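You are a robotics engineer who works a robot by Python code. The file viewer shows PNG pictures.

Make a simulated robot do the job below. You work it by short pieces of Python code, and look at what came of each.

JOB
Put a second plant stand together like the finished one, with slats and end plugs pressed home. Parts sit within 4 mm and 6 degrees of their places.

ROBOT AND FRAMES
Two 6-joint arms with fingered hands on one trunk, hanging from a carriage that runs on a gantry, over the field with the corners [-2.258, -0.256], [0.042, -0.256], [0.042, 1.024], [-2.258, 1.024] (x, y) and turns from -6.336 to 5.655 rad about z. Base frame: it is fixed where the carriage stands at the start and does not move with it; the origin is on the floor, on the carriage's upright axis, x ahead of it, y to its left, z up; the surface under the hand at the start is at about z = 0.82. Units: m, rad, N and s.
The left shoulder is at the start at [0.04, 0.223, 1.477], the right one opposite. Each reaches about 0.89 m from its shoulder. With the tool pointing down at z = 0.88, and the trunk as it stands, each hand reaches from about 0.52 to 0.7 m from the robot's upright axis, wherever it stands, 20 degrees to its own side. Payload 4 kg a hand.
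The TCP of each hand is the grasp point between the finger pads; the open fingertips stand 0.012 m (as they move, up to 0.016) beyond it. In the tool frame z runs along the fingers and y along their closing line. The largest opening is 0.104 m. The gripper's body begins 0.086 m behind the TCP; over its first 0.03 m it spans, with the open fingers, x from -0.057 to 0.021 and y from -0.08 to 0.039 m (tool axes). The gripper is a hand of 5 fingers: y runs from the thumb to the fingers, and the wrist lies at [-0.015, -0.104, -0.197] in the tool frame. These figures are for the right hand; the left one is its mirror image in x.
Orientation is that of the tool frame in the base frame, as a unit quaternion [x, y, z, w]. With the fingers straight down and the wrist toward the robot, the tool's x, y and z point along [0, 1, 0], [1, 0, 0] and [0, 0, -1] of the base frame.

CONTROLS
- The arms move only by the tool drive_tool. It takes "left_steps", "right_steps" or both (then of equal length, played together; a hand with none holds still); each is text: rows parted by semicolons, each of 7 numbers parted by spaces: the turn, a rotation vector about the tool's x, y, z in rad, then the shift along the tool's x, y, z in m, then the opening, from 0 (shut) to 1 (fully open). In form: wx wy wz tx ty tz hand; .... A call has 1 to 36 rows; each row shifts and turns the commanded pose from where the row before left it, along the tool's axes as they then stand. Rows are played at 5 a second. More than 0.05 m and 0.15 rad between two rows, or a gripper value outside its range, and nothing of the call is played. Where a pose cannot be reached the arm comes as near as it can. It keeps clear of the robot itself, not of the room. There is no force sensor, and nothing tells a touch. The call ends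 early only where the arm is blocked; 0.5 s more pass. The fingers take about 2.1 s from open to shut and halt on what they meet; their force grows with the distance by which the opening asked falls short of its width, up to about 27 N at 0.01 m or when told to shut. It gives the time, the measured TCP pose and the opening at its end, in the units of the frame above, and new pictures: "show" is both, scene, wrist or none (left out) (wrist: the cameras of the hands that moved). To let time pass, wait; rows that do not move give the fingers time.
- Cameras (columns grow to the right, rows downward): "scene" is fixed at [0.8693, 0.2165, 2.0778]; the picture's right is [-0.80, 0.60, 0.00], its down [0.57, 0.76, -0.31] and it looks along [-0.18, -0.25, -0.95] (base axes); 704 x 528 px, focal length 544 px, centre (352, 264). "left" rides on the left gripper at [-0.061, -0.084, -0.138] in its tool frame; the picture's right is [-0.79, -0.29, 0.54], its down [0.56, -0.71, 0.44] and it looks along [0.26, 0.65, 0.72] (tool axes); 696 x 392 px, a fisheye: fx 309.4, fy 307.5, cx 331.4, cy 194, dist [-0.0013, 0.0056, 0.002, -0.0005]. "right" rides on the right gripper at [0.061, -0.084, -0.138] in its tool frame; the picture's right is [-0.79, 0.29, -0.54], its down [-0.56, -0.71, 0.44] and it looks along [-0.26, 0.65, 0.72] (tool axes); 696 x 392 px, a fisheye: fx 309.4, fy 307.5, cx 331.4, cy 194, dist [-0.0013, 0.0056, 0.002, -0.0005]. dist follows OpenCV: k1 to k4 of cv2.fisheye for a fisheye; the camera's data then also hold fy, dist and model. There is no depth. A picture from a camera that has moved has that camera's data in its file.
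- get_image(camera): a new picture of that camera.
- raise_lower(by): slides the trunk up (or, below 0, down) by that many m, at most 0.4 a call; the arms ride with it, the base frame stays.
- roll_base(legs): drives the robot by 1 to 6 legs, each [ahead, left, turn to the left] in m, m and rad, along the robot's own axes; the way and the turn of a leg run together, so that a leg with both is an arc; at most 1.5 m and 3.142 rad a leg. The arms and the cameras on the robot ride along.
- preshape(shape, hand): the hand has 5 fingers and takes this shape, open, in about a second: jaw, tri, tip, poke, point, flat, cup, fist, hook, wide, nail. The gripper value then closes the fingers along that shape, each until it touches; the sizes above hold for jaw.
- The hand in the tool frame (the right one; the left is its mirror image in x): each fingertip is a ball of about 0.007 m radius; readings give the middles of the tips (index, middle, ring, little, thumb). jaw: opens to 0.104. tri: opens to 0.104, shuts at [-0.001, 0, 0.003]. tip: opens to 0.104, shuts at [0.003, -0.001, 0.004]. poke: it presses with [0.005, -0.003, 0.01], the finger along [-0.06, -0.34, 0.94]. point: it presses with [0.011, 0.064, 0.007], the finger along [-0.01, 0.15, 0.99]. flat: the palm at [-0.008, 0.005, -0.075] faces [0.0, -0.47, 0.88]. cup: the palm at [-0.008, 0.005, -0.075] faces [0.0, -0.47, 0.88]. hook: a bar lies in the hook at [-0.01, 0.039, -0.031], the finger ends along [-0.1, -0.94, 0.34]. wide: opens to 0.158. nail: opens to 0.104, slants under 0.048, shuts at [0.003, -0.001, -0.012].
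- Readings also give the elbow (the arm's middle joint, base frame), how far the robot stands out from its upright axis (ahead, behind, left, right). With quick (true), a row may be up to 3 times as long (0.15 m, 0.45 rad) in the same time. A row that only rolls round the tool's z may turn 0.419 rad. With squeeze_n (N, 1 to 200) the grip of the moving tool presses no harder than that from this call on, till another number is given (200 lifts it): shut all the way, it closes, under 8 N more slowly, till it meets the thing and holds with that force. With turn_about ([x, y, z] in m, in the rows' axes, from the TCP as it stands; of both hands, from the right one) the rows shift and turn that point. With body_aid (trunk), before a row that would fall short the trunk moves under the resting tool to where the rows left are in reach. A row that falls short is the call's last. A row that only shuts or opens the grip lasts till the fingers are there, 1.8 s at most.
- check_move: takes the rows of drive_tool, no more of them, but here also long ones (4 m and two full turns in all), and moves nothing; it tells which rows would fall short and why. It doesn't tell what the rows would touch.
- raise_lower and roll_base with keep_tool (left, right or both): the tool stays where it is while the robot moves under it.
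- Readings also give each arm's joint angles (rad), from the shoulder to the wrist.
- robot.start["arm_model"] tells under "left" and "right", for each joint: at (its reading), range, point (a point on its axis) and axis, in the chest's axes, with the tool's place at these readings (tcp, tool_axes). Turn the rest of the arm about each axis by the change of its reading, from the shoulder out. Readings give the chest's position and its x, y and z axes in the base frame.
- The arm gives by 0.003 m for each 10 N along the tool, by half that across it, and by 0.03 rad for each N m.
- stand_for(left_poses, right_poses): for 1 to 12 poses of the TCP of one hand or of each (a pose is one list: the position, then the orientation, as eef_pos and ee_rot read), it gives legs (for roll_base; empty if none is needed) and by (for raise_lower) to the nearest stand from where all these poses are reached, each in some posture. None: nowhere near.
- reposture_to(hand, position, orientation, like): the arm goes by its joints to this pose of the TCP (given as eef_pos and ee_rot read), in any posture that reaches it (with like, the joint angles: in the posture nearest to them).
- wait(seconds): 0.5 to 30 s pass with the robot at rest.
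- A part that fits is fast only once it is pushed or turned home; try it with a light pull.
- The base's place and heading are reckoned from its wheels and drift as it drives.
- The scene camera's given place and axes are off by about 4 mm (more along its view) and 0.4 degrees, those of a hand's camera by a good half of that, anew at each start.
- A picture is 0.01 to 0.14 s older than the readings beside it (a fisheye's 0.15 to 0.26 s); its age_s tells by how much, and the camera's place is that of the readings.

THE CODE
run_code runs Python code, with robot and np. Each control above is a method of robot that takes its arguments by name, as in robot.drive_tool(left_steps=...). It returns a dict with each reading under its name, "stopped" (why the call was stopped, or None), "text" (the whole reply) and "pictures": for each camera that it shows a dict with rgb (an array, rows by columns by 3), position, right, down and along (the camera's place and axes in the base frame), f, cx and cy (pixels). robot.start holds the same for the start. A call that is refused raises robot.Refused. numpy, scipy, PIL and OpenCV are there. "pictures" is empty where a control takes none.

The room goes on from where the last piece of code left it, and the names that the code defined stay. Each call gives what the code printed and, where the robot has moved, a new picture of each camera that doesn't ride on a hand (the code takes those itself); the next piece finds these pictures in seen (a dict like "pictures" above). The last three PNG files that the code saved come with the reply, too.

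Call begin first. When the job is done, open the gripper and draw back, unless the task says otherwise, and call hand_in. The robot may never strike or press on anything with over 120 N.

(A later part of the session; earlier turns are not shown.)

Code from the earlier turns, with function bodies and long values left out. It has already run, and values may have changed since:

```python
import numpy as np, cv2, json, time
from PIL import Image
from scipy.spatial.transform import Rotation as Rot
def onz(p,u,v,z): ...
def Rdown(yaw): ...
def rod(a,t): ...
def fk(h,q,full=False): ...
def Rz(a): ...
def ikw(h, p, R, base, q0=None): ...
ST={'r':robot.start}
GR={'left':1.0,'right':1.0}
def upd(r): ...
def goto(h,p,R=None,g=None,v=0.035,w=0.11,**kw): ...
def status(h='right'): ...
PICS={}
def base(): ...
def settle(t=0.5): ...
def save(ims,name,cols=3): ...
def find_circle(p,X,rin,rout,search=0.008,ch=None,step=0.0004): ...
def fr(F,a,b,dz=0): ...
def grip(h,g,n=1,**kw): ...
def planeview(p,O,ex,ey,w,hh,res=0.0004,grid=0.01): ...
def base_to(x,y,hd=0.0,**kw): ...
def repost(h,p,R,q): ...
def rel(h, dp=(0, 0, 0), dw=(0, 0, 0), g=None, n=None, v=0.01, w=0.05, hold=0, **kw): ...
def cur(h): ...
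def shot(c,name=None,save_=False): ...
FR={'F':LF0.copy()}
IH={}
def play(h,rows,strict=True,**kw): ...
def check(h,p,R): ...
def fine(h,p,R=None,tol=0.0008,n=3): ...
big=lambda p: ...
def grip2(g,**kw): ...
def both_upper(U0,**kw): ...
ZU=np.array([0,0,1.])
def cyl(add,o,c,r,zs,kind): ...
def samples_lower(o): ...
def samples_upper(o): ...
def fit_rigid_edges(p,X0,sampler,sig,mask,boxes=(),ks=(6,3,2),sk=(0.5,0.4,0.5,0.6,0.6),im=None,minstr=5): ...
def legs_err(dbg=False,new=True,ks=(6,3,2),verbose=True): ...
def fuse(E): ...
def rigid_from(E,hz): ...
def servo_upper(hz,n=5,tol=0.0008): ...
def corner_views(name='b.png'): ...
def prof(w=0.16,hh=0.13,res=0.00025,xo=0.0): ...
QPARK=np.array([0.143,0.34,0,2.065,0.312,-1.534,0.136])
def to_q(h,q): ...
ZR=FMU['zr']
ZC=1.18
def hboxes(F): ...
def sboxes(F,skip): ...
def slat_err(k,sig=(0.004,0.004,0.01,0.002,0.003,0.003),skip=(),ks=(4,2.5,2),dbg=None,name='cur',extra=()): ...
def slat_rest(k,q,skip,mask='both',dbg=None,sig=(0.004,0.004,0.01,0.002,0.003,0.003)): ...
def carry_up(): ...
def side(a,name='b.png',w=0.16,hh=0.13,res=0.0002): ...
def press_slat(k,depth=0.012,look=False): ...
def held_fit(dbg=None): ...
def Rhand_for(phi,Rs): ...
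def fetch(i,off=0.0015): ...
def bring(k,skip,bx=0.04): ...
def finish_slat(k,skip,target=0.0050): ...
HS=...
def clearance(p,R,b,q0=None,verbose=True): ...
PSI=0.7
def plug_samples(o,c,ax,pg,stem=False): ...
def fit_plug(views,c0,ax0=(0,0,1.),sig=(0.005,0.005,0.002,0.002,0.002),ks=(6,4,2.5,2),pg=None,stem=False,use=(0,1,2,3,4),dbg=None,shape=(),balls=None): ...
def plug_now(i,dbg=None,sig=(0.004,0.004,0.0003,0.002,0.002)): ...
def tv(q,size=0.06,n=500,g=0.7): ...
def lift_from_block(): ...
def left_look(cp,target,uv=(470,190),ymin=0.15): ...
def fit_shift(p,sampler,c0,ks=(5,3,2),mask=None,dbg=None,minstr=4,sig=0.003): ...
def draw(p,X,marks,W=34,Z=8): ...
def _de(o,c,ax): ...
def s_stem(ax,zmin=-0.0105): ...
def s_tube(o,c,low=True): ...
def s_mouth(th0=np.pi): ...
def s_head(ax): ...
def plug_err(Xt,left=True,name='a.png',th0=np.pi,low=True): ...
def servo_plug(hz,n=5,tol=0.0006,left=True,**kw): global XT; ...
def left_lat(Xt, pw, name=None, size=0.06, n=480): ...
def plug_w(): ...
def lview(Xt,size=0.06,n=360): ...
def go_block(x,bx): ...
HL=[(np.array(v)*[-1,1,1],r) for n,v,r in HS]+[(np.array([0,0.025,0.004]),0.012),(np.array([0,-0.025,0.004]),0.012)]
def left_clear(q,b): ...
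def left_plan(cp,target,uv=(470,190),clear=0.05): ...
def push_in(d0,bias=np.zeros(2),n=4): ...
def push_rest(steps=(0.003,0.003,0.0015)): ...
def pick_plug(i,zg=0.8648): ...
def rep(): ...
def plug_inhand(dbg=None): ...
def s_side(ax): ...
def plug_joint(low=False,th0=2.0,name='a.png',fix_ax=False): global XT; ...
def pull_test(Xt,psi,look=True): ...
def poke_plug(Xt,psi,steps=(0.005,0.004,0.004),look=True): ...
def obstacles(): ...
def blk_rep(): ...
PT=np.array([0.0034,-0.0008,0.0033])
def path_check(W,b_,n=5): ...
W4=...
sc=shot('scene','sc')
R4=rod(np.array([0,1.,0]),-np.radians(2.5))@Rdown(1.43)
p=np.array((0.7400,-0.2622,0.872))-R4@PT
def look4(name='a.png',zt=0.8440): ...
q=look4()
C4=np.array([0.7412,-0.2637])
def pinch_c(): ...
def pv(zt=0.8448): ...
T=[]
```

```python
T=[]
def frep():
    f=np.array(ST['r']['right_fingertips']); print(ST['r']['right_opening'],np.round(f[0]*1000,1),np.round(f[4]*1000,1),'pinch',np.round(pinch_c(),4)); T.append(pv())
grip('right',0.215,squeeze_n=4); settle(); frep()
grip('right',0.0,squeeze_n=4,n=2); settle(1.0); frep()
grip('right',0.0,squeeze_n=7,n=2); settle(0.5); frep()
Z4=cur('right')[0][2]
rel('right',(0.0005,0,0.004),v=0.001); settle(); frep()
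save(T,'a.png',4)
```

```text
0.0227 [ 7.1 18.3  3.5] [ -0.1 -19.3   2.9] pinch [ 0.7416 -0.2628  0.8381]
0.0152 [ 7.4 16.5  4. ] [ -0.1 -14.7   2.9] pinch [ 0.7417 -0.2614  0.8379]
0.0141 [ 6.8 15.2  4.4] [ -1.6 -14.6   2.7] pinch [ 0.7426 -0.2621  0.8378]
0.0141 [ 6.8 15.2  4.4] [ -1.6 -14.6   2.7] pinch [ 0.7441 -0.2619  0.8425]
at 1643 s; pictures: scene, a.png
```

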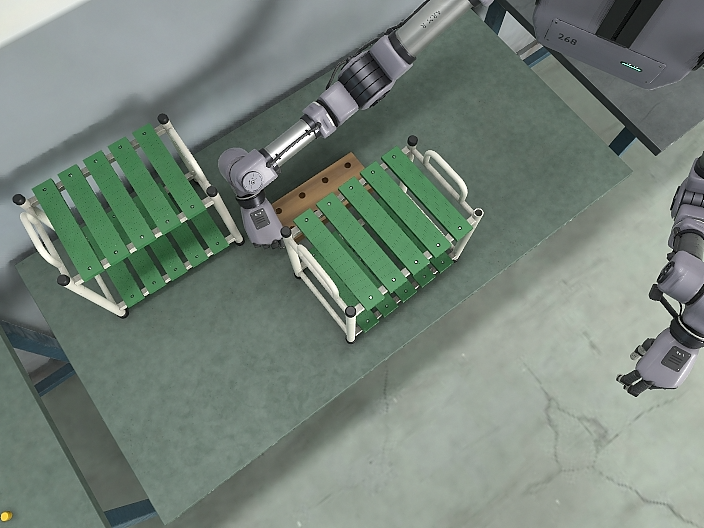

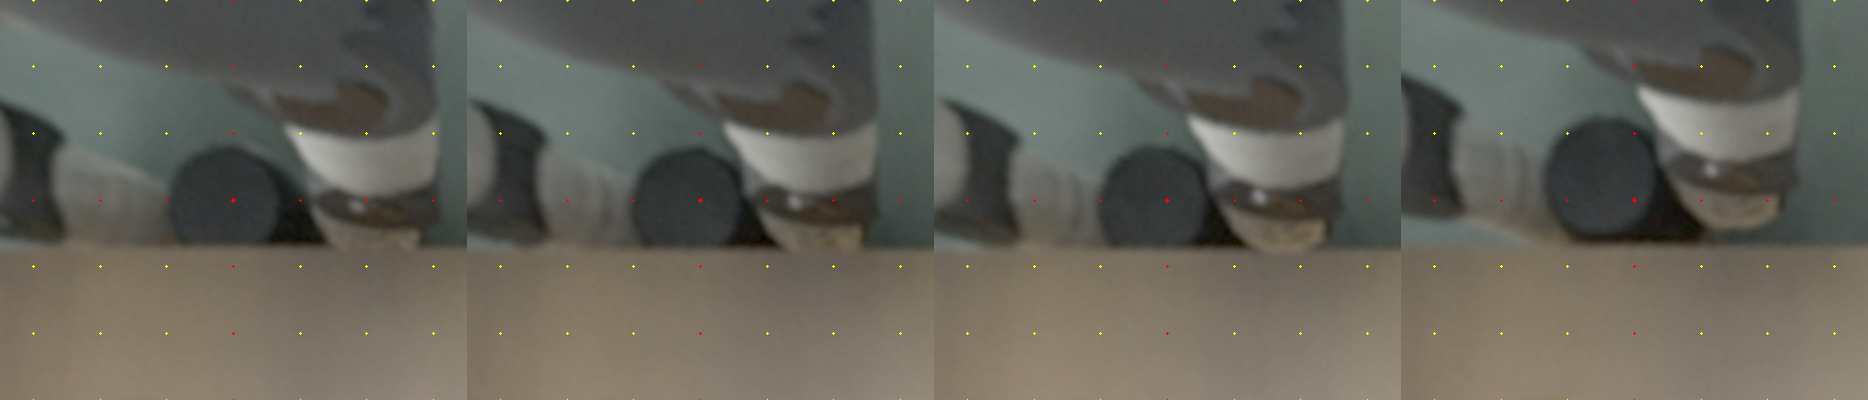

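```python
rel('right',(0,0,0.012),v=0.002); settle(); print(ST['r']['right_opening'])
rel('right',(-0.002,0,0.026),v=0.004); settle(); print(ST['r']['right_opening'])
rel('right',(-0.043,0.006,0.0),v=0.006); settle(); status('right')
IH['pc']=np.array([0.0030,0.0003,Z4-0.8328]); IH['pax']=R4.T@ZU; print(IH['pc'],IH['pax'])
T=[]; pc=plug_inhand(T); IH['pc'][:2]=pc[:2]
for j in range(2):
    play('right',[[0,0,0,0,0,-0.012,0],[0,0,0,0,0,0.012,0]]*2); settle(3.0); plug_inhand(T)
save(T,'a.png',3)
```

```text
0.015
0.015
t 1649.7 right [ 0.7011 -0.258   0.8837] z [ 0.0457 -0.0003 -0.999 ] y [0.1414 0.9899 0.0062] open 0.015 q [0.382, 0.578, 0.0, 1.276, 1.119, -1.401, -1.187] base [0.0431, -0.0842, 0.432] chest [0.0406, -0.0809, 1.3564]
[0.003  0.0003 0.0087] [-0.0432  0.0061 -0.999 ]
 in hand [3.9 0.1 8.6] (16, 7) 0.015 [  6.8  15.2   4.4 -10.   -2.7 -59.5  -0.4 -15.5   2.8]
 in hand [ 5.7 -0.3  8.6] (23, 22) 0.0133 [  6.8  15.2   4.4 -10.   -2.7 -59.5  -0.1 -14.8   3.9]
 in hand [ 5.7 -0.3  8.6] (23, 22) 0.0133 [  6.8  15.2   4.4 -10.   -2.7 -59.5  -0.1 -14.8   3.9]
at 1658 s; pictures: scene, a.png
```

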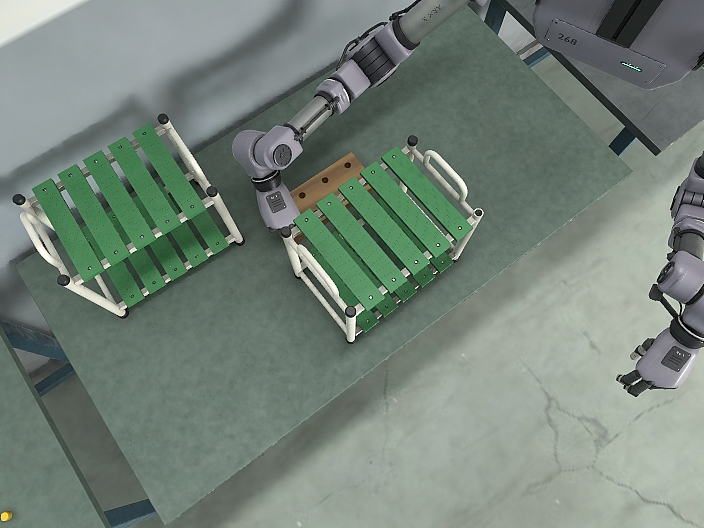

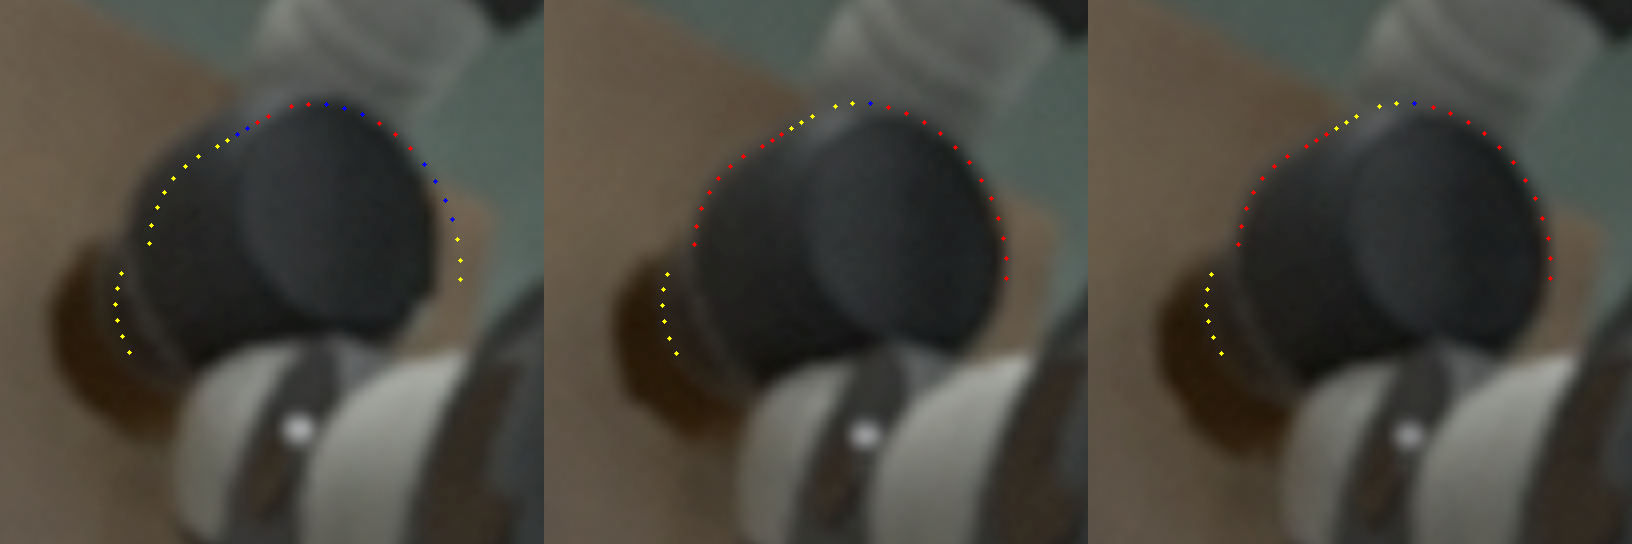

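```python
IH['pc'][:2]=[0.0057,-0.0003]
def Rp(psi): return Rz(psi-1.43)@R4
goto('right',(0.685,-0.275,0.895),Rp(1.2),v=0.01,w=0.06); goto('right',(0.68,-0.28,0.90),Rp(0.7),v=0.01,w=0.06); settle(); plug_inhand()
goto('right',(0.67,-0.275,1.03),Rp(0.7),v=0.02); upd(robot.raise_lower(by=1.505-base()[3])); settle(); status('right'); plug_inhand()
assert cur('right')[0][2]>1.175 and ST['r']['right_opening']>0.01
goto('right',(0.65,-0.10,1.185),Rp(1.12),v=0.02,w=0.06); settle(); print(ST['r']['right_elbow']); plug_inhand()
upd(robot.roll_base(legs=[[0.0,0.0,float(-base()[2])]])); settle(); status('right'); plug_inhand()
base_to(-0.17,0.26); settle(); status('right'); print(base()); T=[]; plug_inhand(T); save(T,'a.png',1)
```

```text
in hand [ 5.8 -0.3  8.7] (27, 26) 0.0133 [  6.7  14.2   4.7 -10.   -2.7 -59.5  -0.1 -14.8   3.9]
t 1666.7 right [ 0.6696 -0.274   1.1792] z [ 0.0329 -0.0261 -0.9991] y [0.7625 0.6469 0.0082] open 0.0129 q [0.054, 0.906, 0.0, 1.998, 0.887, -1.23, 0.063] base [0.0431, -0.0842, 0.432] chest [0.04, -0.0799, 1.5037]
 in hand [5.8 0.1 8.7] (34, 31) 0.0129 [  7.5  14.5   3.9 -10.   -2.7 -59.5   0.4 -15.2   2.9]
[0.3508, -0.2704, 1.2081]
 in hand [ 5.7 -0.1  8.7] (32, 25) 0.0129 [  7.5  14.5   3.9 -10.   -2.7 -59.5   0.4 -15.2   2.9]
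t 1671.4 right [ 0.5859 -0.3517  1.1849] z [ 0.0275 -0.0338 -0.9991] y [ 0.7743  0.6328 -0.0001] open 0.0129 q [0.417, 0.229, 0.0, 1.906, 0.597, -1.726, -0.457] base [0.0395, -0.0799, -0.003] chest [0.04, -0.0799, 1.5037]
 in hand [ 5.7 -0.1  8.7] (34, 33) 0.0129 [  7.5  14.5   3.9 -10.   -2.7 -59.5   0.4 -15.2   2.9]
t 1674.6 right [ 0.3789 -0.0209  1.186 ] z [ 0.0275 -0.032  -0.9991] y [0.7738 0.6335 0.001 ] open 0.0161 q [0.417, 0.227, 0.0, 1.906, 0.597, -1.726, -0.457] base [-0.1671, 0.2485, -0.003] chest [-0.1671, 0.2499, 1.5049]
(-0.1671, 0.2499, np.float64(-0.0006999998856667002), 1.5049)
 in hand [ 5.5 -0.3  8.7] (28, 26) 0.0161 [  7.8  13.9   4.1 -10.   -2.7 -59.5   0.4 -15.2   2.9]
at 1675 s; pictures: scene, a.png
```

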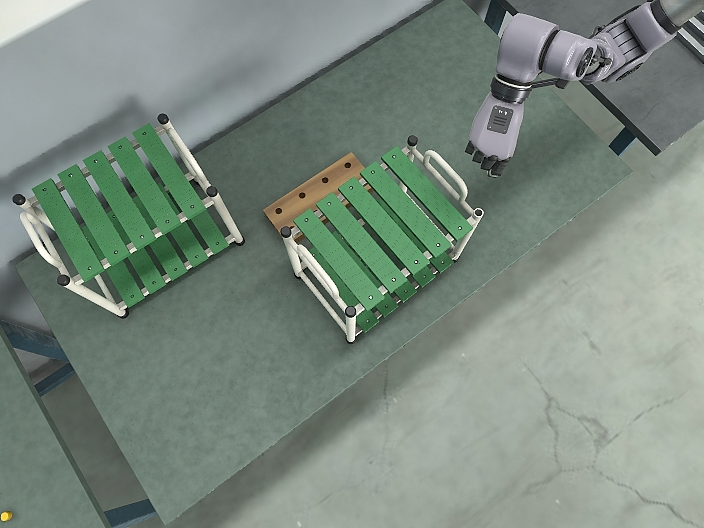

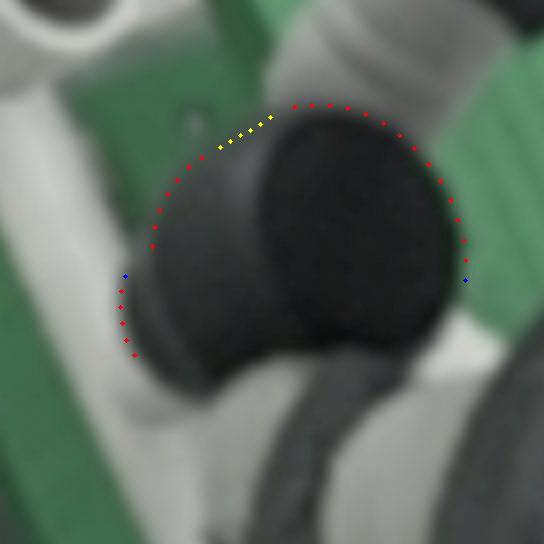

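```python
F=FR['F']; XT=fr(F,-0.16,0.1); OBST=[o_ for o_ in obstacles()[:10]]
def left_clear(q,b):
    Rb=Rz(b[2]); cb=np.array([b[0],b[1],b[3]]); p,R,pts,_=fk('left',q,True); p=Rb@p+cb; R=Rb@R; pts=pts@Rb.T+cb
    S_=[(p+R@v,r) for v,r in HL]+[(pts[4],0.07)]+[(pts[2]+(pts[4]-pts[2])*t,0.055) for t in (0,0.3,0.6)]
    d=min(np.linalg.norm(np.maximum(np.abs((c-C)@Rq)-hh,0))-r for c,r in S_ for C,Rq,hh in OBST)
    pr,Rr=cur('right'); d2=min(np.linalg.norm(c-(pr+Rr@np.array(v)))-r-r2 for c,r in S_ for n,v,r2 in HS)
    return d,d2,p,R
R=Rp(0.7); p=XT-R@IH['pc']; clearance(p+[0,0,0.001],R,base())
goto('right',(p[0],p[1],1.185),R,v=0.015); goto('right',(p[0],p[1],1.155),R,v=0.01); settle()
o=plug_err(XT,left=False)
LP=left_plan((0.39,0.28,1.115),XT+[0,0,0.01])
```

```text
err 0.0000 marg 0.45 sv 0.125 q [ 0.45  0.05  0.    1.61  0.43 -1.51 -0.63] elbow [0.05 0.01 1.21] [('little2', 16, 8), ('thumb', 20, 8), ('palm', 29, 8)]
  {'right': [-0.7, 2.7, 34.1], 'pc': [5.8, -0.6, 8.7], 'tube': [420.3, 25.5, 1099.2], 'info': [(34, 30), (24, 24)]}
cost 0.04 [ 0.69 -0.2   0.    0.45  1.35 -1.14  0.2 ] tcp [0.371 0.131 1.04 ] cam [0.389 0.285 1.116] [471. 190.] clear 0.072 0.162 path 0.072
cost 0.04 [ 0.69 -0.2   0.    0.45  1.35 -1.14  0.2 ] tcp [0.371 0.131 1.04 ] cam [0.389 0.285 1.116] [471. 190.] clear 0.072 0.162 path 0.072
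cost 0.66 [ 0.87 -0.15  0.    0.45  1.71 -1.16 -2.1 ] tcp [0.491 0.154 1.134] cam [0.38  0.286 1.119] [483. 163.] clear 0.096 0.080 path 0.096
at 1678 s; pictures: scene, a.png
```

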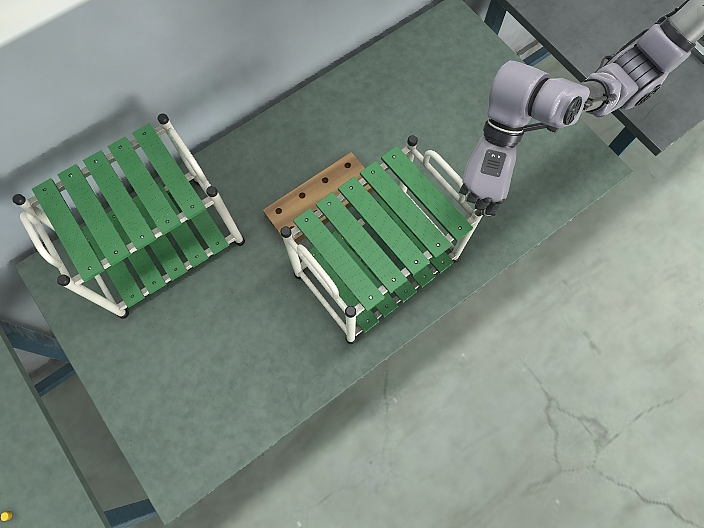

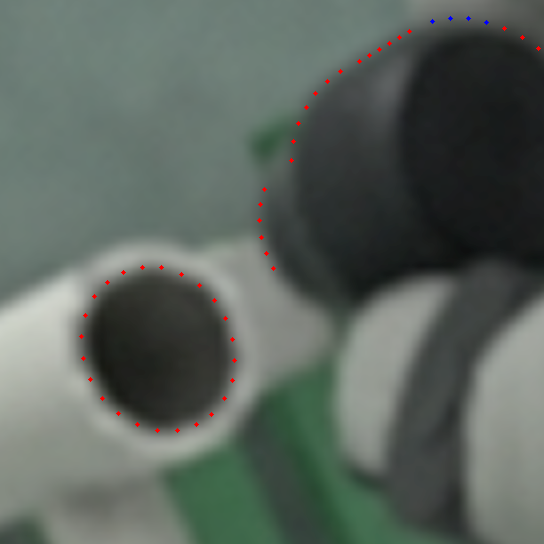

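```python
_,q,p,R=LP[0][:4]; repost('left',p,R,q); settle(); status('left')
IH['pc'][:2]=o['pc'][:2]; XT=o['tube']
servo_plug(0.018,n=4,tol=0.001,left=False,th0=2.0); T=[lview(XT+[0,0,0.01],0.06,600)]
ok=servo_plug(0.0048,n=8,tol=0.0006,left=False,th0=1.3); print(ok)
T.append(lview(XT,0.05,600)); save(T,'b.png',2); print(PICS['cl']['position'])
```

```text
t 1681.1 left [0.3708 0.1305 1.0404] z [-0.3455 -0.9272  0.1444] y [ 0.7538 -0.3659 -0.5457] open 0.0357 q [0.681, -0.204, 0.0, 0.473, 1.339, -1.14, 0.218] base [-0.1671, 0.2485, -0.003] chest [-0.1671, 0.2499, 1.5049]
  {'right': [-0.1, 3.1, 34.1], 'pc': [5.8, 0.1, 8.7], 'tube': [420.2, 25.5, 1099.2], 'info': [(34, 30), (24, 24)]}
  {'right': [0.9, 0.2, 19.9], 'pc': [5.9, 0.1, 8.7], 'tube': [420.3, 25.8, 1099.2], 'info': [(29, 19), (24, 22)]}
  {'right': [0.5, 0.9, 18.0], 'pc': [6.0, 0.0, 8.7], 'tube': [419.1, 25.4, 1099.2], 'info': [(31, 24), (24, 22)]}
  {'right': [-1.5, 0.1, 17.7], 'pc': [6.1, -0.5, 8.7], 'tube': [419.0, 25.8, 1099.2], 'info': [(31, 22), (24, 21)]}
  {'right': [-1.6, -0.1, 17.7], 'pc': [6.1, -0.5, 8.7], 'tube': [419.0, 26.0, 1099.2], 'info': [(31, 21), (24, 23)]}
  {'right': [-0.6, 0.0, 6.0], 'pc': [6.1, -0.5, 8.7], 'tube': [418.8, 25.8, 1099.2], 'info': [(28, 22), (24, 21)]}
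  {'right': [-0.0, -0.5, 5.4], 'pc': [6.0, -0.5, 8.7], 'tube': [418.9, 25.9, 1099.2], 'info': [(26, 21), (22, 18)]}
True
[0.3895 0.2845 1.1169]
at 1687 s; pictures: scene, a.png, b.png
```

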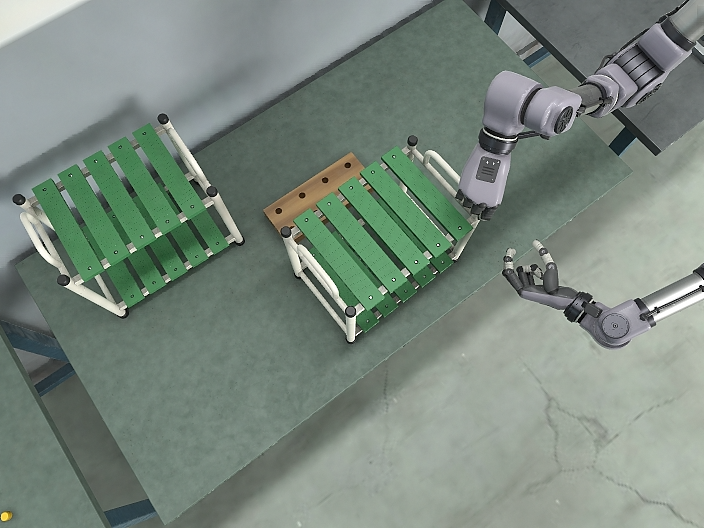

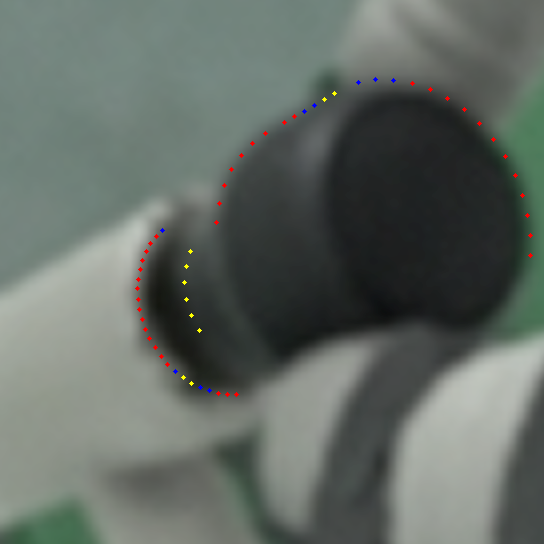

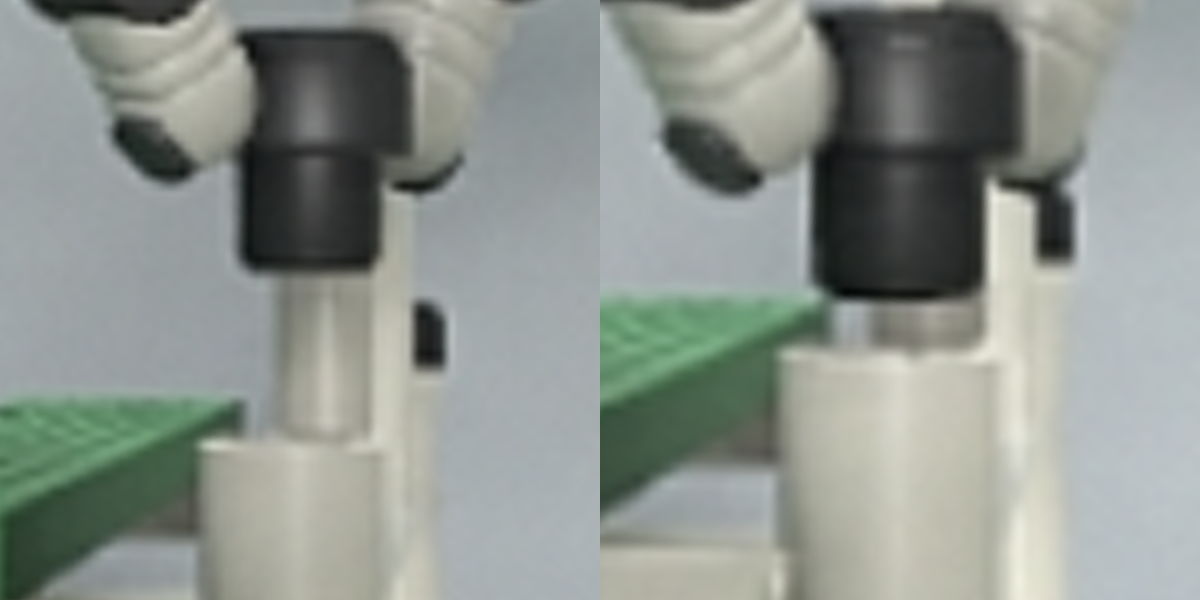

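```python
print(push_in(np.array([0.0003,0.0004]),bias=np.array([-0.0003,0.0]),n=4))
```

```text
{'right': [0.9, -0.3, 4.0], 'pc': [5.5, -0.4, 8.7], 'tube': [419.2, 26.3, 1099.2], 'info': [(28, 22), (24, 21)]}
 lag 0.5 fk [ 0.6  0.4 16. ] 0.0139
  {'right': [0.5, 1.1, 0.8], 'pc': [5.8, -0.3, 8.7], 'tube': [418.3, 25.8, 1099.2], 'info': [(29, 24), (24, 19)]}
 lag -0.6 fk [-0.4  1.1 12.8] 0.0139
  {'right': [1.2, 1.0, -1.1], 'pc': [5.8, -0.4, 8.7], 'tube': [418.4, 25.0, 1099.2], 'info': [(31, 23), (24, 18)]}
 lag -0.6 fk [ 0.4  0.2 10.9] 0.0139
  {'right': [0.2, -0.6, -1.3], 'pc': [5.9, -0.3, 8.7], 'tube': [419.2, 25.6, 1099.2], 'info': [(32, 23), (22, 21)]}
 lag 1.3 fk [ 0.3 -1.  10.7] 0.0139
False
at 1691 s; pictures: scene, b.png
```

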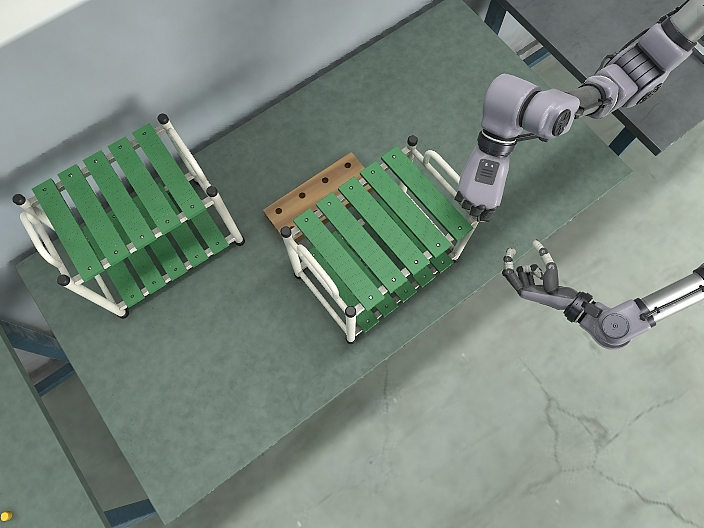

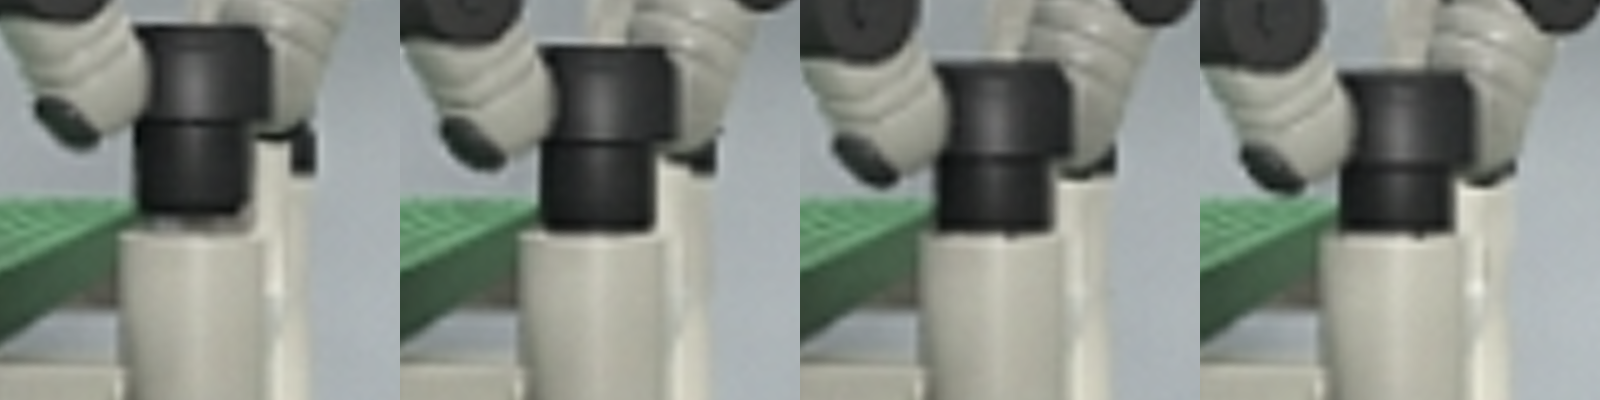

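```python
push_rest(steps=(0.003,0.003,0.0015))
```

```text
lag -0.4 fk [-0.  -1.5  7.3] 0.0139
 lag -0.6 fk [ 0.4 -1.7  4.1] 0.0139
 lag 0.9 fk [ 0.4 -2.3  4.1] 0.0139
at 1698 s; pictures: scene, b.png
```

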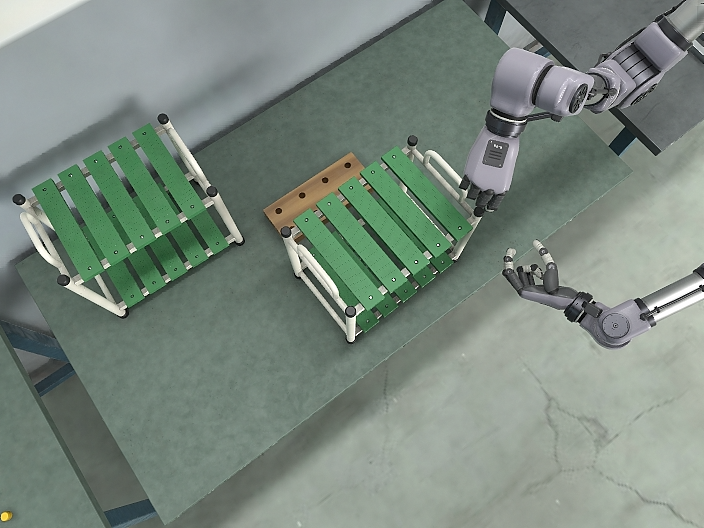

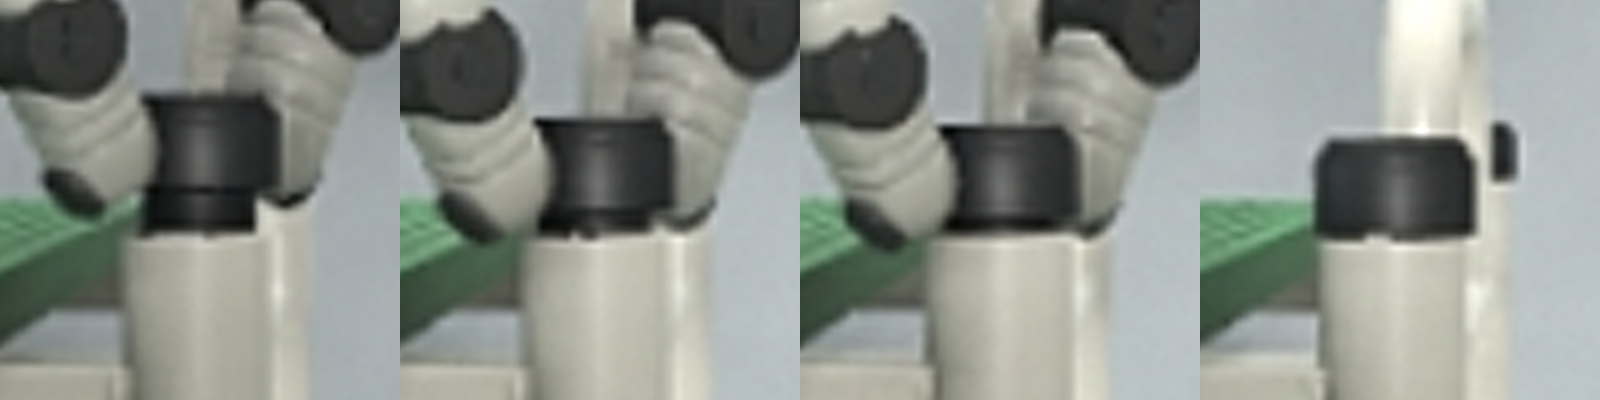

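```python
XT=np.array([0.4193,0.0255,1.0992])
if poke_plug(XT,PSI): pull_test(XT,PSI)
```

```text
aim [-9.2 -9.5 17.1]
at 1707 s; pictures: scene, a.png
```

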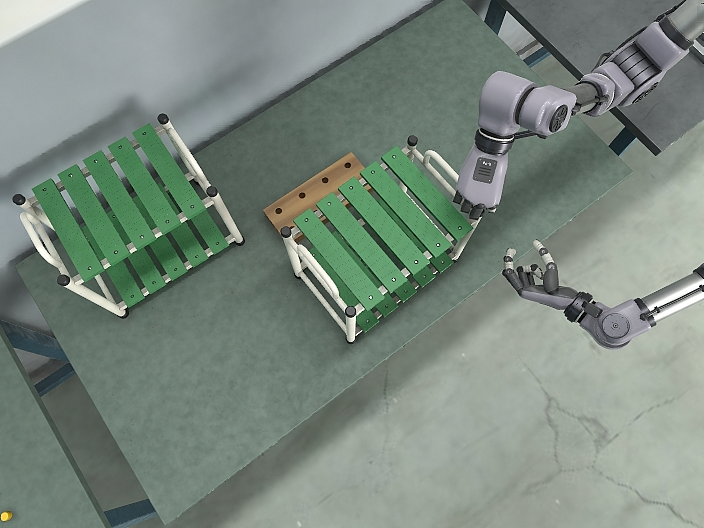

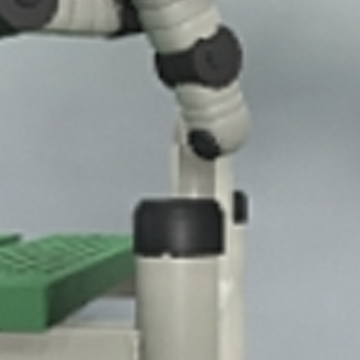

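```python
print(ST['r']['right_fingertips'],ST['r']['right_opening'],ST['r']['right_shape'])
rel('right',(0,0,0.045),v=0.015); settle(); print(ST['r']['right_fingertips'])
upd(robot.preshape(shape='tri',hand='right')); GR['right']=1.0; grip('right',0.3,squeeze_n=15); settle()
upd(robot.preshape(shape='poke',hand='right')); GR['right']=1.0
for j in range(3): settle(1.0); print(ST['r']['right_fingertips'],ST['r']['right_opening'])
```

```text
[[0.0037, -0.0143, -0.003], [-0.0095, -0.0042, -0.047], [-0.0258, -0.0068, -0.0556], [-0.0422, -0.0102, -0.0625], [0.014, 0.0238, -0.056]] 0.0 poke
[[0.0044, -0.0132, -0.0025], [-0.0095, -0.0042, -0.047], [-0.0258, -0.0068, -0.0556], [-0.0422, -0.0102, -0.0625], [0.014, 0.0238, -0.056]]
[[0.0051, -0.0003, 0.0027], [-0.0101, -0.0038, -0.0469], [-0.0257, -0.0066, -0.0551], [-0.0423, -0.0101, -0.0614], [0.0061, -0.0029, -0.0415]] 0.0
[[0.0051, -0.0003, 0.0027], [-0.0101, -0.0038, -0.0469], [-0.0257, -0.0066, -0.0551], [-0.0423, -0.0101, -0.0614], [0.0061, -0.0029, -0.0415]] 0.0
[[0.0051, -0.0003, 0.0027], [-0.0101, -0.0038, -0.0469], [-0.0257, -0.0066, -0.0551], [-0.0423, -0.0101, -0.0614], [0.0061, -0.0029, -0.0415]] 0.0
at 1717 s; pictures: scene
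```

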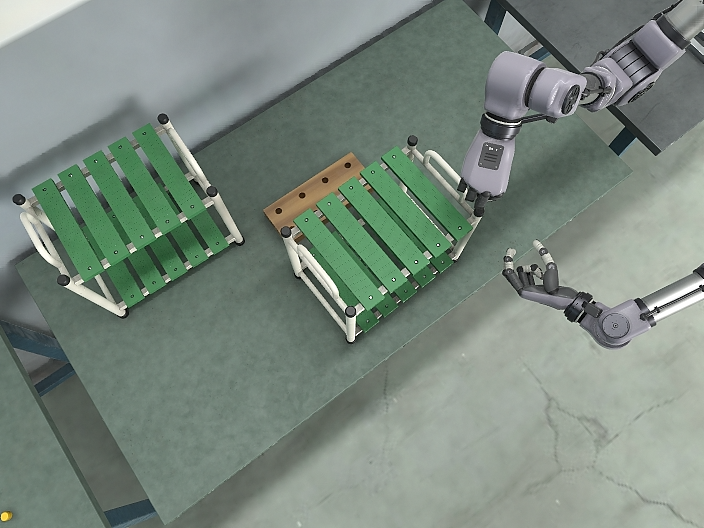

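```python
if poke_plug(XT,PSI): pull_test(XT,PSI)
```

```text
aim [ 0.5  1.7 11.5]
  lag 6.2 mm tip [2.4 0.3 8.9] [ 5.  -3.5  1.9]
  lag 8.7 mm tip [2.3 0.8 7.4] [ 5.  -3.5  1.9]
  lag 11.9 mm tip [4.4 2.5 6.6] [ 5.  -3.5  1.9]
0.0146 [0.0001 0.0002 0.0005]
0.0143 [0.0001 0.0013 0.0016]
0.0143 [-0.0005 -0.0003  0.0032]
at 1750 s; pictures: scene, a.png, b.png
```

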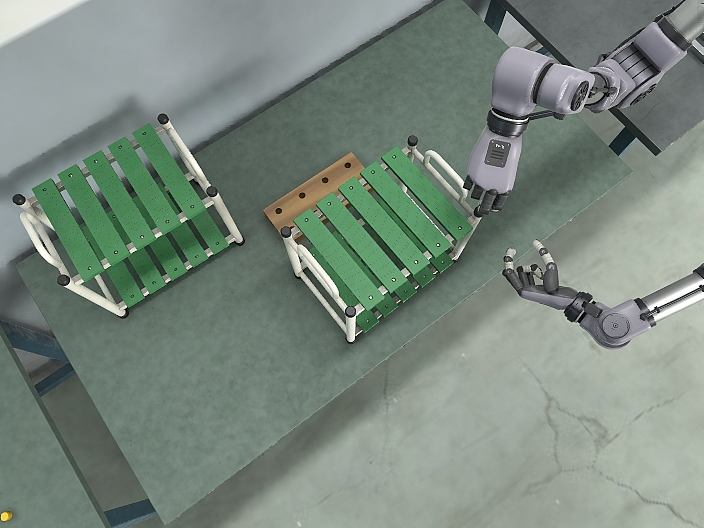

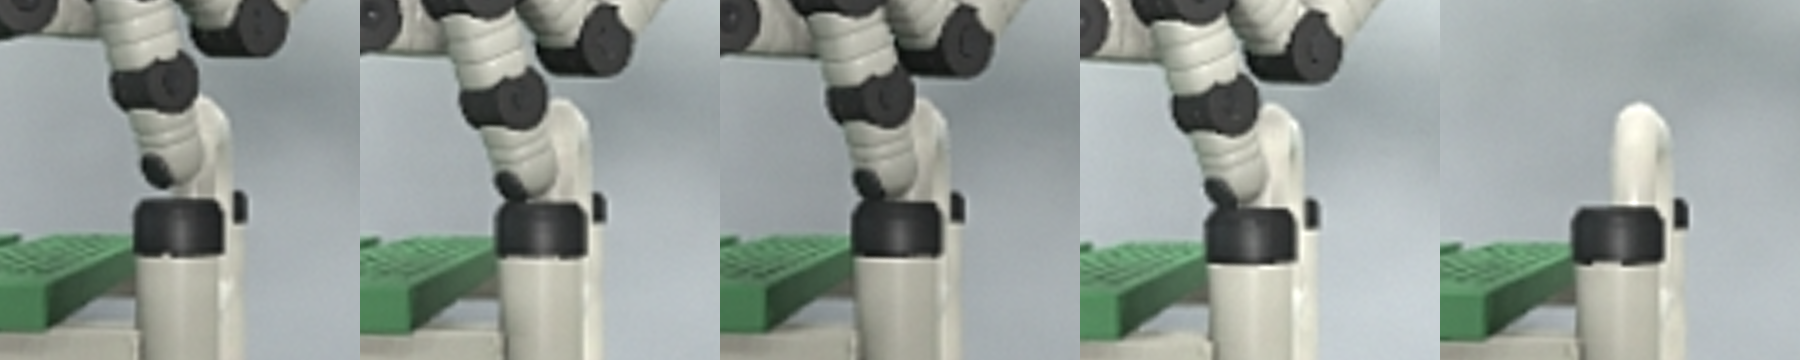

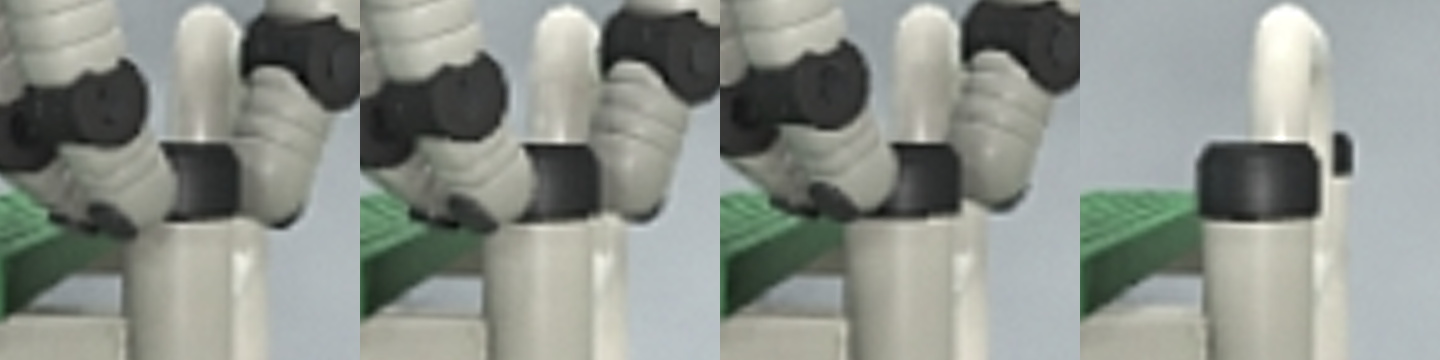

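```python
FTP=np.array([-0.011,0.063,0.0]); FD=np.array([0.01,0.15,0.99]); FD/=np.linalg.norm(FD)
def Rpoint(gam,t,phi,side=1):
    d=np.array([np.sin(gam)*np.cos(t),-side*np.cos(gam)*np.cos(t),-np.sin(t)])
    y=-ZU-d*(-ZU@d); y/=np.linalg.norm(y); Rw=rod(d,phi)@np.stack([np.cross(y,d),y,d],1)
    yt=np.array([0,1.,0])-FD*FD[1]; yt/=np.linalg.norm(yt); return Rw@np.stack([np.cross(yt,FD),yt,FD],1).T
F=FR['F']; rng=np.random.default_rng(0)
for gam in (0.3,0.7):
  for phi in (0,0.8,-0.8,1.57,-1.57):
    R=Rpoint(gam,0.15,phi); out=[]
    for dz in (ZR-0.01,ZR-0.01-0.212):
        X=fr(F,0,0.1165,dz); p=X-R@FTP; best=None
        for j in range(6):
            q0=np.array([0.4,0.1,0,1.2,rng.uniform(-2,2),-1.0,rng.uniform(-2.5,2.5)])
            q,err,marg,sv,pts=ikw('left',p,R,(0.0,0.15,0,1.50 if dz>-0.1 else 1.42),q0)
            if err<1e-3 and (best is None or marg>best[1]): best=(q,marg,sv,pts)
        out.append(None if best is None else 'q %s marg %.2f sv %.2f wrist %s'%(np.round(best[0],2),best[1],best[2],np.round(best[3][4],2)))
    print(gam,phi,out)
```

```text
0.3 0 [None, 'q [ 0.43 -0.19  0.    0.74 -2.29  0.98 -1.64] marg 0.22 sv 0.06 wrist [0.49 0.23 1.03]']
0.3 0.8 [None, 'q [ 0.16 -0.4   0.    1.18  0.68 -0.72  0.89] marg 0.00 sv 0.07 wrist [0.41 0.21 0.97]']
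0.3 -0.8 ['q [ 0.7  -0.26  0.    0.99  0.89 -1.59  2.64] marg 0.14 sv 0.07 wrist [0.59 0.26 1.22]', None]
0.3 1.57 [None, None]
0.3 -1.57 [None, None]
0.7 0 ['q [ 0.18 -0.38  0.    1.51 -2.78  1.1  -0.98] marg 0.02 sv 0.10 wrist [0.43 0.18 1.24]', 'q [ 0.22 -0.29  0.    1.02 -2.51  0.7  -1.27] marg 0.11 sv 0.06 wrist [0.43 0.18 1.03]']
0.7 0.8 [None, None]
0.7 -0.8 ['q [ 0.39 -0.38  0.    1.44  0.64 -1.39  2.91] marg 0.02 sv 0.11 wrist [0.51 0.25 1.22]', 'q [ 0.52 -0.16  0.    0.5  -1.97  0.94 -0.99] marg 0.24 sv 0.05 wrist [0.51 0.25 1.01]']
0.7 1.57 [None, None]
0.7 -1.57 ['q [ 0.52 -0.16  0.    1.07  1.28 -1.3  -3.  ] marg 0.00 sv 0.07 wrist [0.55 0.3  1.13]', None]
at 1750 s; pictures: none, as the robot has not moved
```

```python
for gam in (0.2,0.6):
  for phi in (0.4,0.8,1.2,1.57,2.2,3.14):
    R=Rpoint(gam,0.2,phi); out=[]
    for dz in (ZR-0.01,ZR-0.01-0.212):
        X=fr(F,0,0.1165,dz); p=X-R@FTP; best=None
        for j in range(4):
            q0=np.array([0.4,0.1,0,1.2,rng.uniform(0,2),-1.0,rng.uniform(-2.5,2.5)])
            q,err,marg,sv,pts=ikw('left',p,R,(-0.04,0.0,0,1.45 if dz>-0.1 else 1.38),q0)
            if err<1e-3 and (best is None or marg>best[1]): best=(q,marg,sv,pts)
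        out.append(None if best is None else 'q %s marg %.2f sv %.2f wrist %s'%(np.round(best[0],2),best[1],best[2],np.round(best[3][4],2)))
    print(gam,phi,'y',np.round(R[:,1],2),'x',np.round(R[:,0],2),out)
```

```text
0.2 0.4 y [ 0.37  0.11 -0.92] x [-0.92 -0.12 -0.38] ['q [ 0.39 -0.13  0.    1.69  0.68 -1.57  1.72] marg 0.27 sv 0.12 wrist [0.46 0.22 1.23]', 'q [ 0.36 -0.09  0.    1.29  0.76 -1.25  1.43] marg 0.31 sv 0.10 wrist [0.46 0.22 1.02]']
0.2 0.8 y [ 0.7   0.13 -0.7 ] x [-0.71 -0.01 -0.7 ] ['q [ 0.25 -0.14  0.    1.77  0.69 -1.35  1.31] marg 0.26 sv 0.11 wrist [0.42 0.22 1.19]', 'q [ 0.25 -0.08  0.    1.34  0.87 -1.04  0.99] marg 0.32 sv 0.09 wrist [0.42 0.22 0.98]']
0.2 1.2 y [ 0.92  0.11 -0.38] x [-0.39  0.1  -0.91] ['q [ 0.16 -0.1   0.    1.74  0.86 -1.11  0.84] marg 0.31 sv 0.10 wrist [0.4  0.23 1.14]', 'q [ 0.22 -0.04  0.    1.24  1.18 -0.87  0.39] marg 0.37 sv 0.07 wrist [0.4  0.23 0.93]']
0.2 1.57 y [ 1.    0.05 -0.03] x [-0.04  0.18 -0.98] ['q [ 0.15 -0.02  0.    1.63  1.18 -0.94  0.3 ] marg 0.38 sv 0.08 wrist [0.4  0.24 1.09]', 'q [ 0.32  0.03  0.    0.93  1.65 -0.87 -0.36] marg 0.44 sv 0.04 wrist [0.4  0.24 0.88]']
0.2 2.2 y [ 0.84 -0.1   0.54] x [ 0.55  0.26 -0.8 ] ['q [ 0.33  0.1   0.    1.14  1.84 -1.04 -0.81] marg 0.50 sv 0.06 wrist [0.44 0.26 1.02]', None]
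0.2 3.14 y [ 0.07 -0.34  0.94] x [ 0.98  0.19 -0.01] [None, None]
0.6 0.4 y [ 0.3   0.25 -0.92] x [-0.8  -0.46 -0.38] ['q [ 0.24 -0.38  0.    1.82  0.23 -1.36  1.91] marg 0.02 sv 0.11 wrist [0.4  0.16 1.23]', 'q [ 0.18 -0.27  0.    1.47  0.4  -0.98  1.76] marg 0.13 sv 0.11 wrist [0.4  0.16 1.02]']
0.6 0.8 y [ 0.59  0.39 -0.7 ] x [-0.65 -0.28 -0.7 ] [None, 'q [ 0.09 -0.3   0.    1.46  0.44 -0.71  1.31] marg 0.10 sv 0.09 wrist [0.37 0.15 0.98]']
0.6 1.2 y [ 0.8   0.46 -0.38] x [-0.4  -0.06 -0.91] [None, 'q [ 0.06 -0.26  0.    1.38  0.79 -0.47  0.66] marg 0.15 sv 0.05 wrist [0.35 0.15 0.93]']
0.6 1.57 y [ 0.9   0.44 -0.03] x [-0.11  0.15 -0.98] ['q [-0.01 -0.32  0.    1.75  0.7  -0.62  0.45] marg 0.08 sv 0.08 wrist [0.34 0.15 1.09]', 'q [ 0.1  -0.13  0.    1.21  1.59 -0.42 -0.32] marg 0.28 sv 0.03 wrist [0.34 0.15 0.88]']
0.6 2.2 y [0.81 0.23 0.54] x [ 0.4   0.46 -0.8 ] ['q [ 0.09 -0.05  0.    1.48  1.72 -0.58 -0.81] marg 0.35 sv 0.05 wrist [0.37 0.19 1.02]', None]
0.6 3.14 y [ 0.2  -0.28  0.94] x [ 0.83  0.56 -0.01] ['q [ 0.56  0.12  0.    0.64  2.15 -1.25 -2.09] marg 0.52 sv 0.03 wrist [0.46 0.26 0.98]', None]
at 1750 s; pictures: none, as the robot has not moved
```

```python
to_q('left',QPARK); b=base()
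goto('right',(0.40,0.0,ZC),Rdown(0.5)); print(check('right',(b[0]+0.44,b[1]-0.34,ZC),Rdown(0.2))); goto('right',(b[0]+0.44,b[1]-0.34,ZC),Rdown(0.2))
base_to(-0.10,-0.05); settle(); upd(robot.raise_lower(by=1.44-base()[3])); settle(); status('right'); status('left')
upd(robot.preshape(shape='point',hand='left')); GR['left']=1.0; settle(1.5); print(ST['r']['left_fingertips'],ST['r']['left_opening'])
RL=Rpoint(0.15,0.12,0.8); X=fr(F,0,0.20,ZR-0.012); p=X-RL@FTP
for k in (-2,0,2):
    for dz in (0,-0.212):
        q,err,marg,sv,pts=ikw('left',fr(F,k*0.056,0.1165,ZR-0.012+dz)-RL@FTP,RL,base(),np.array([0.3,0,0,1.5,0.8,-1.2,1.2])); print(k,dz,np.round(q,2),round(err,4),round(marg,2),round(sv,3))
q,err,marg,sv,pts=ikw('left',p,RL,base(),np.array([0.3,0,0,1.5,0.8,-1.2,1.2])); print(q,err)
q0=np.array(ST['r']['left_joint angles']); print([round(left_clear(q0+(q-q0)*t,base())[0],3) for t in np.linspace(0,1,7)])
repost('left',p,RL,q); settle(); status('left'); shot('left','cl',True);
```

```text
every row is in reach
t 1761.0 right [ 0.3492 -0.3905  1.1168] z [-0.0028 -0.007  -1.    ] y [ 0.9761  0.2173 -0.0043] open 0.0274 q [-0.014, 0.634, 0.0, 2.299, 0.602, -1.503, 0.23] base [-0.0959, -0.0545, 0.013] chest [-0.0962, -0.0549, 1.4394]
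t 1761.0 left [0.3954 0.292  1.0818] z [ 0.004   0.0022 -1.    ] y [ 0.9999 -0.0147  0.004 ] open 0.0357 q [0.138, 0.335, 0.0, 2.066, 0.305, -1.529, 0.134] base [-0.0959, -0.0545, 0.013] chest [-0.0962, -0.0549, 1.4394]
[[-0.0107, 0.0629, -0.0006], [0.0103, -0.0074, -0.0566], [0.0265, -0.0096, -0.0628], [0.0414, -0.0107, -0.0671], [-0.0176, 0.0313, -0.0268]] 0.0962
-2 0 [ 0.11  0.09  0.    1.94  1.   -1.33  1.35] 0.0 0.49 0.106
-2 -0.212 [ 0.19  0.08  0.    1.18  1.25 -1.03  0.69] 0.0 0.48 0.069
0 0 [ 0.44  0.07  0.    1.48  1.02 -1.29  1.23] 0.0 0.47 0.099
0 -0.212 [ 0.57  0.06  0.    0.67  1.29 -0.97  0.54] 0.0231 0.47 0.029
2 0 [ 0.96  0.06  0.    0.58  1.13 -1.13  0.86] 0.0 0.46 0.023
2 -0.212 [ 0.65  0.03  0.    0.7   1.12 -0.85  0.77] 0.0949 0.43 0.034
[ 0.453   0.2703  0.      1.4269  1.2309 -1.2937  1.1749] 1.9306381777749762e-05
[np.float64(0.22), np.float64(0.203), np.float64(0.167), np.float64(0.132), np.float64(0.103), np.float64(0.081), np.float64(0.066)]
t 1766.6 left [0.5245 0.1279 1.1086] z [ 0.0473 -0.9988 -0.0115] y [ 0.7092  0.0417 -0.7038] open 0.0962 q [0.459, 0.265, 0.0, 1.422, 1.222, -1.299, 1.176] base [-0.0958, -0.0545, 0.013] chest [-0.0961, -0.0549, 1.4394]
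at 1767 s; pictures: scene, cl.png
```

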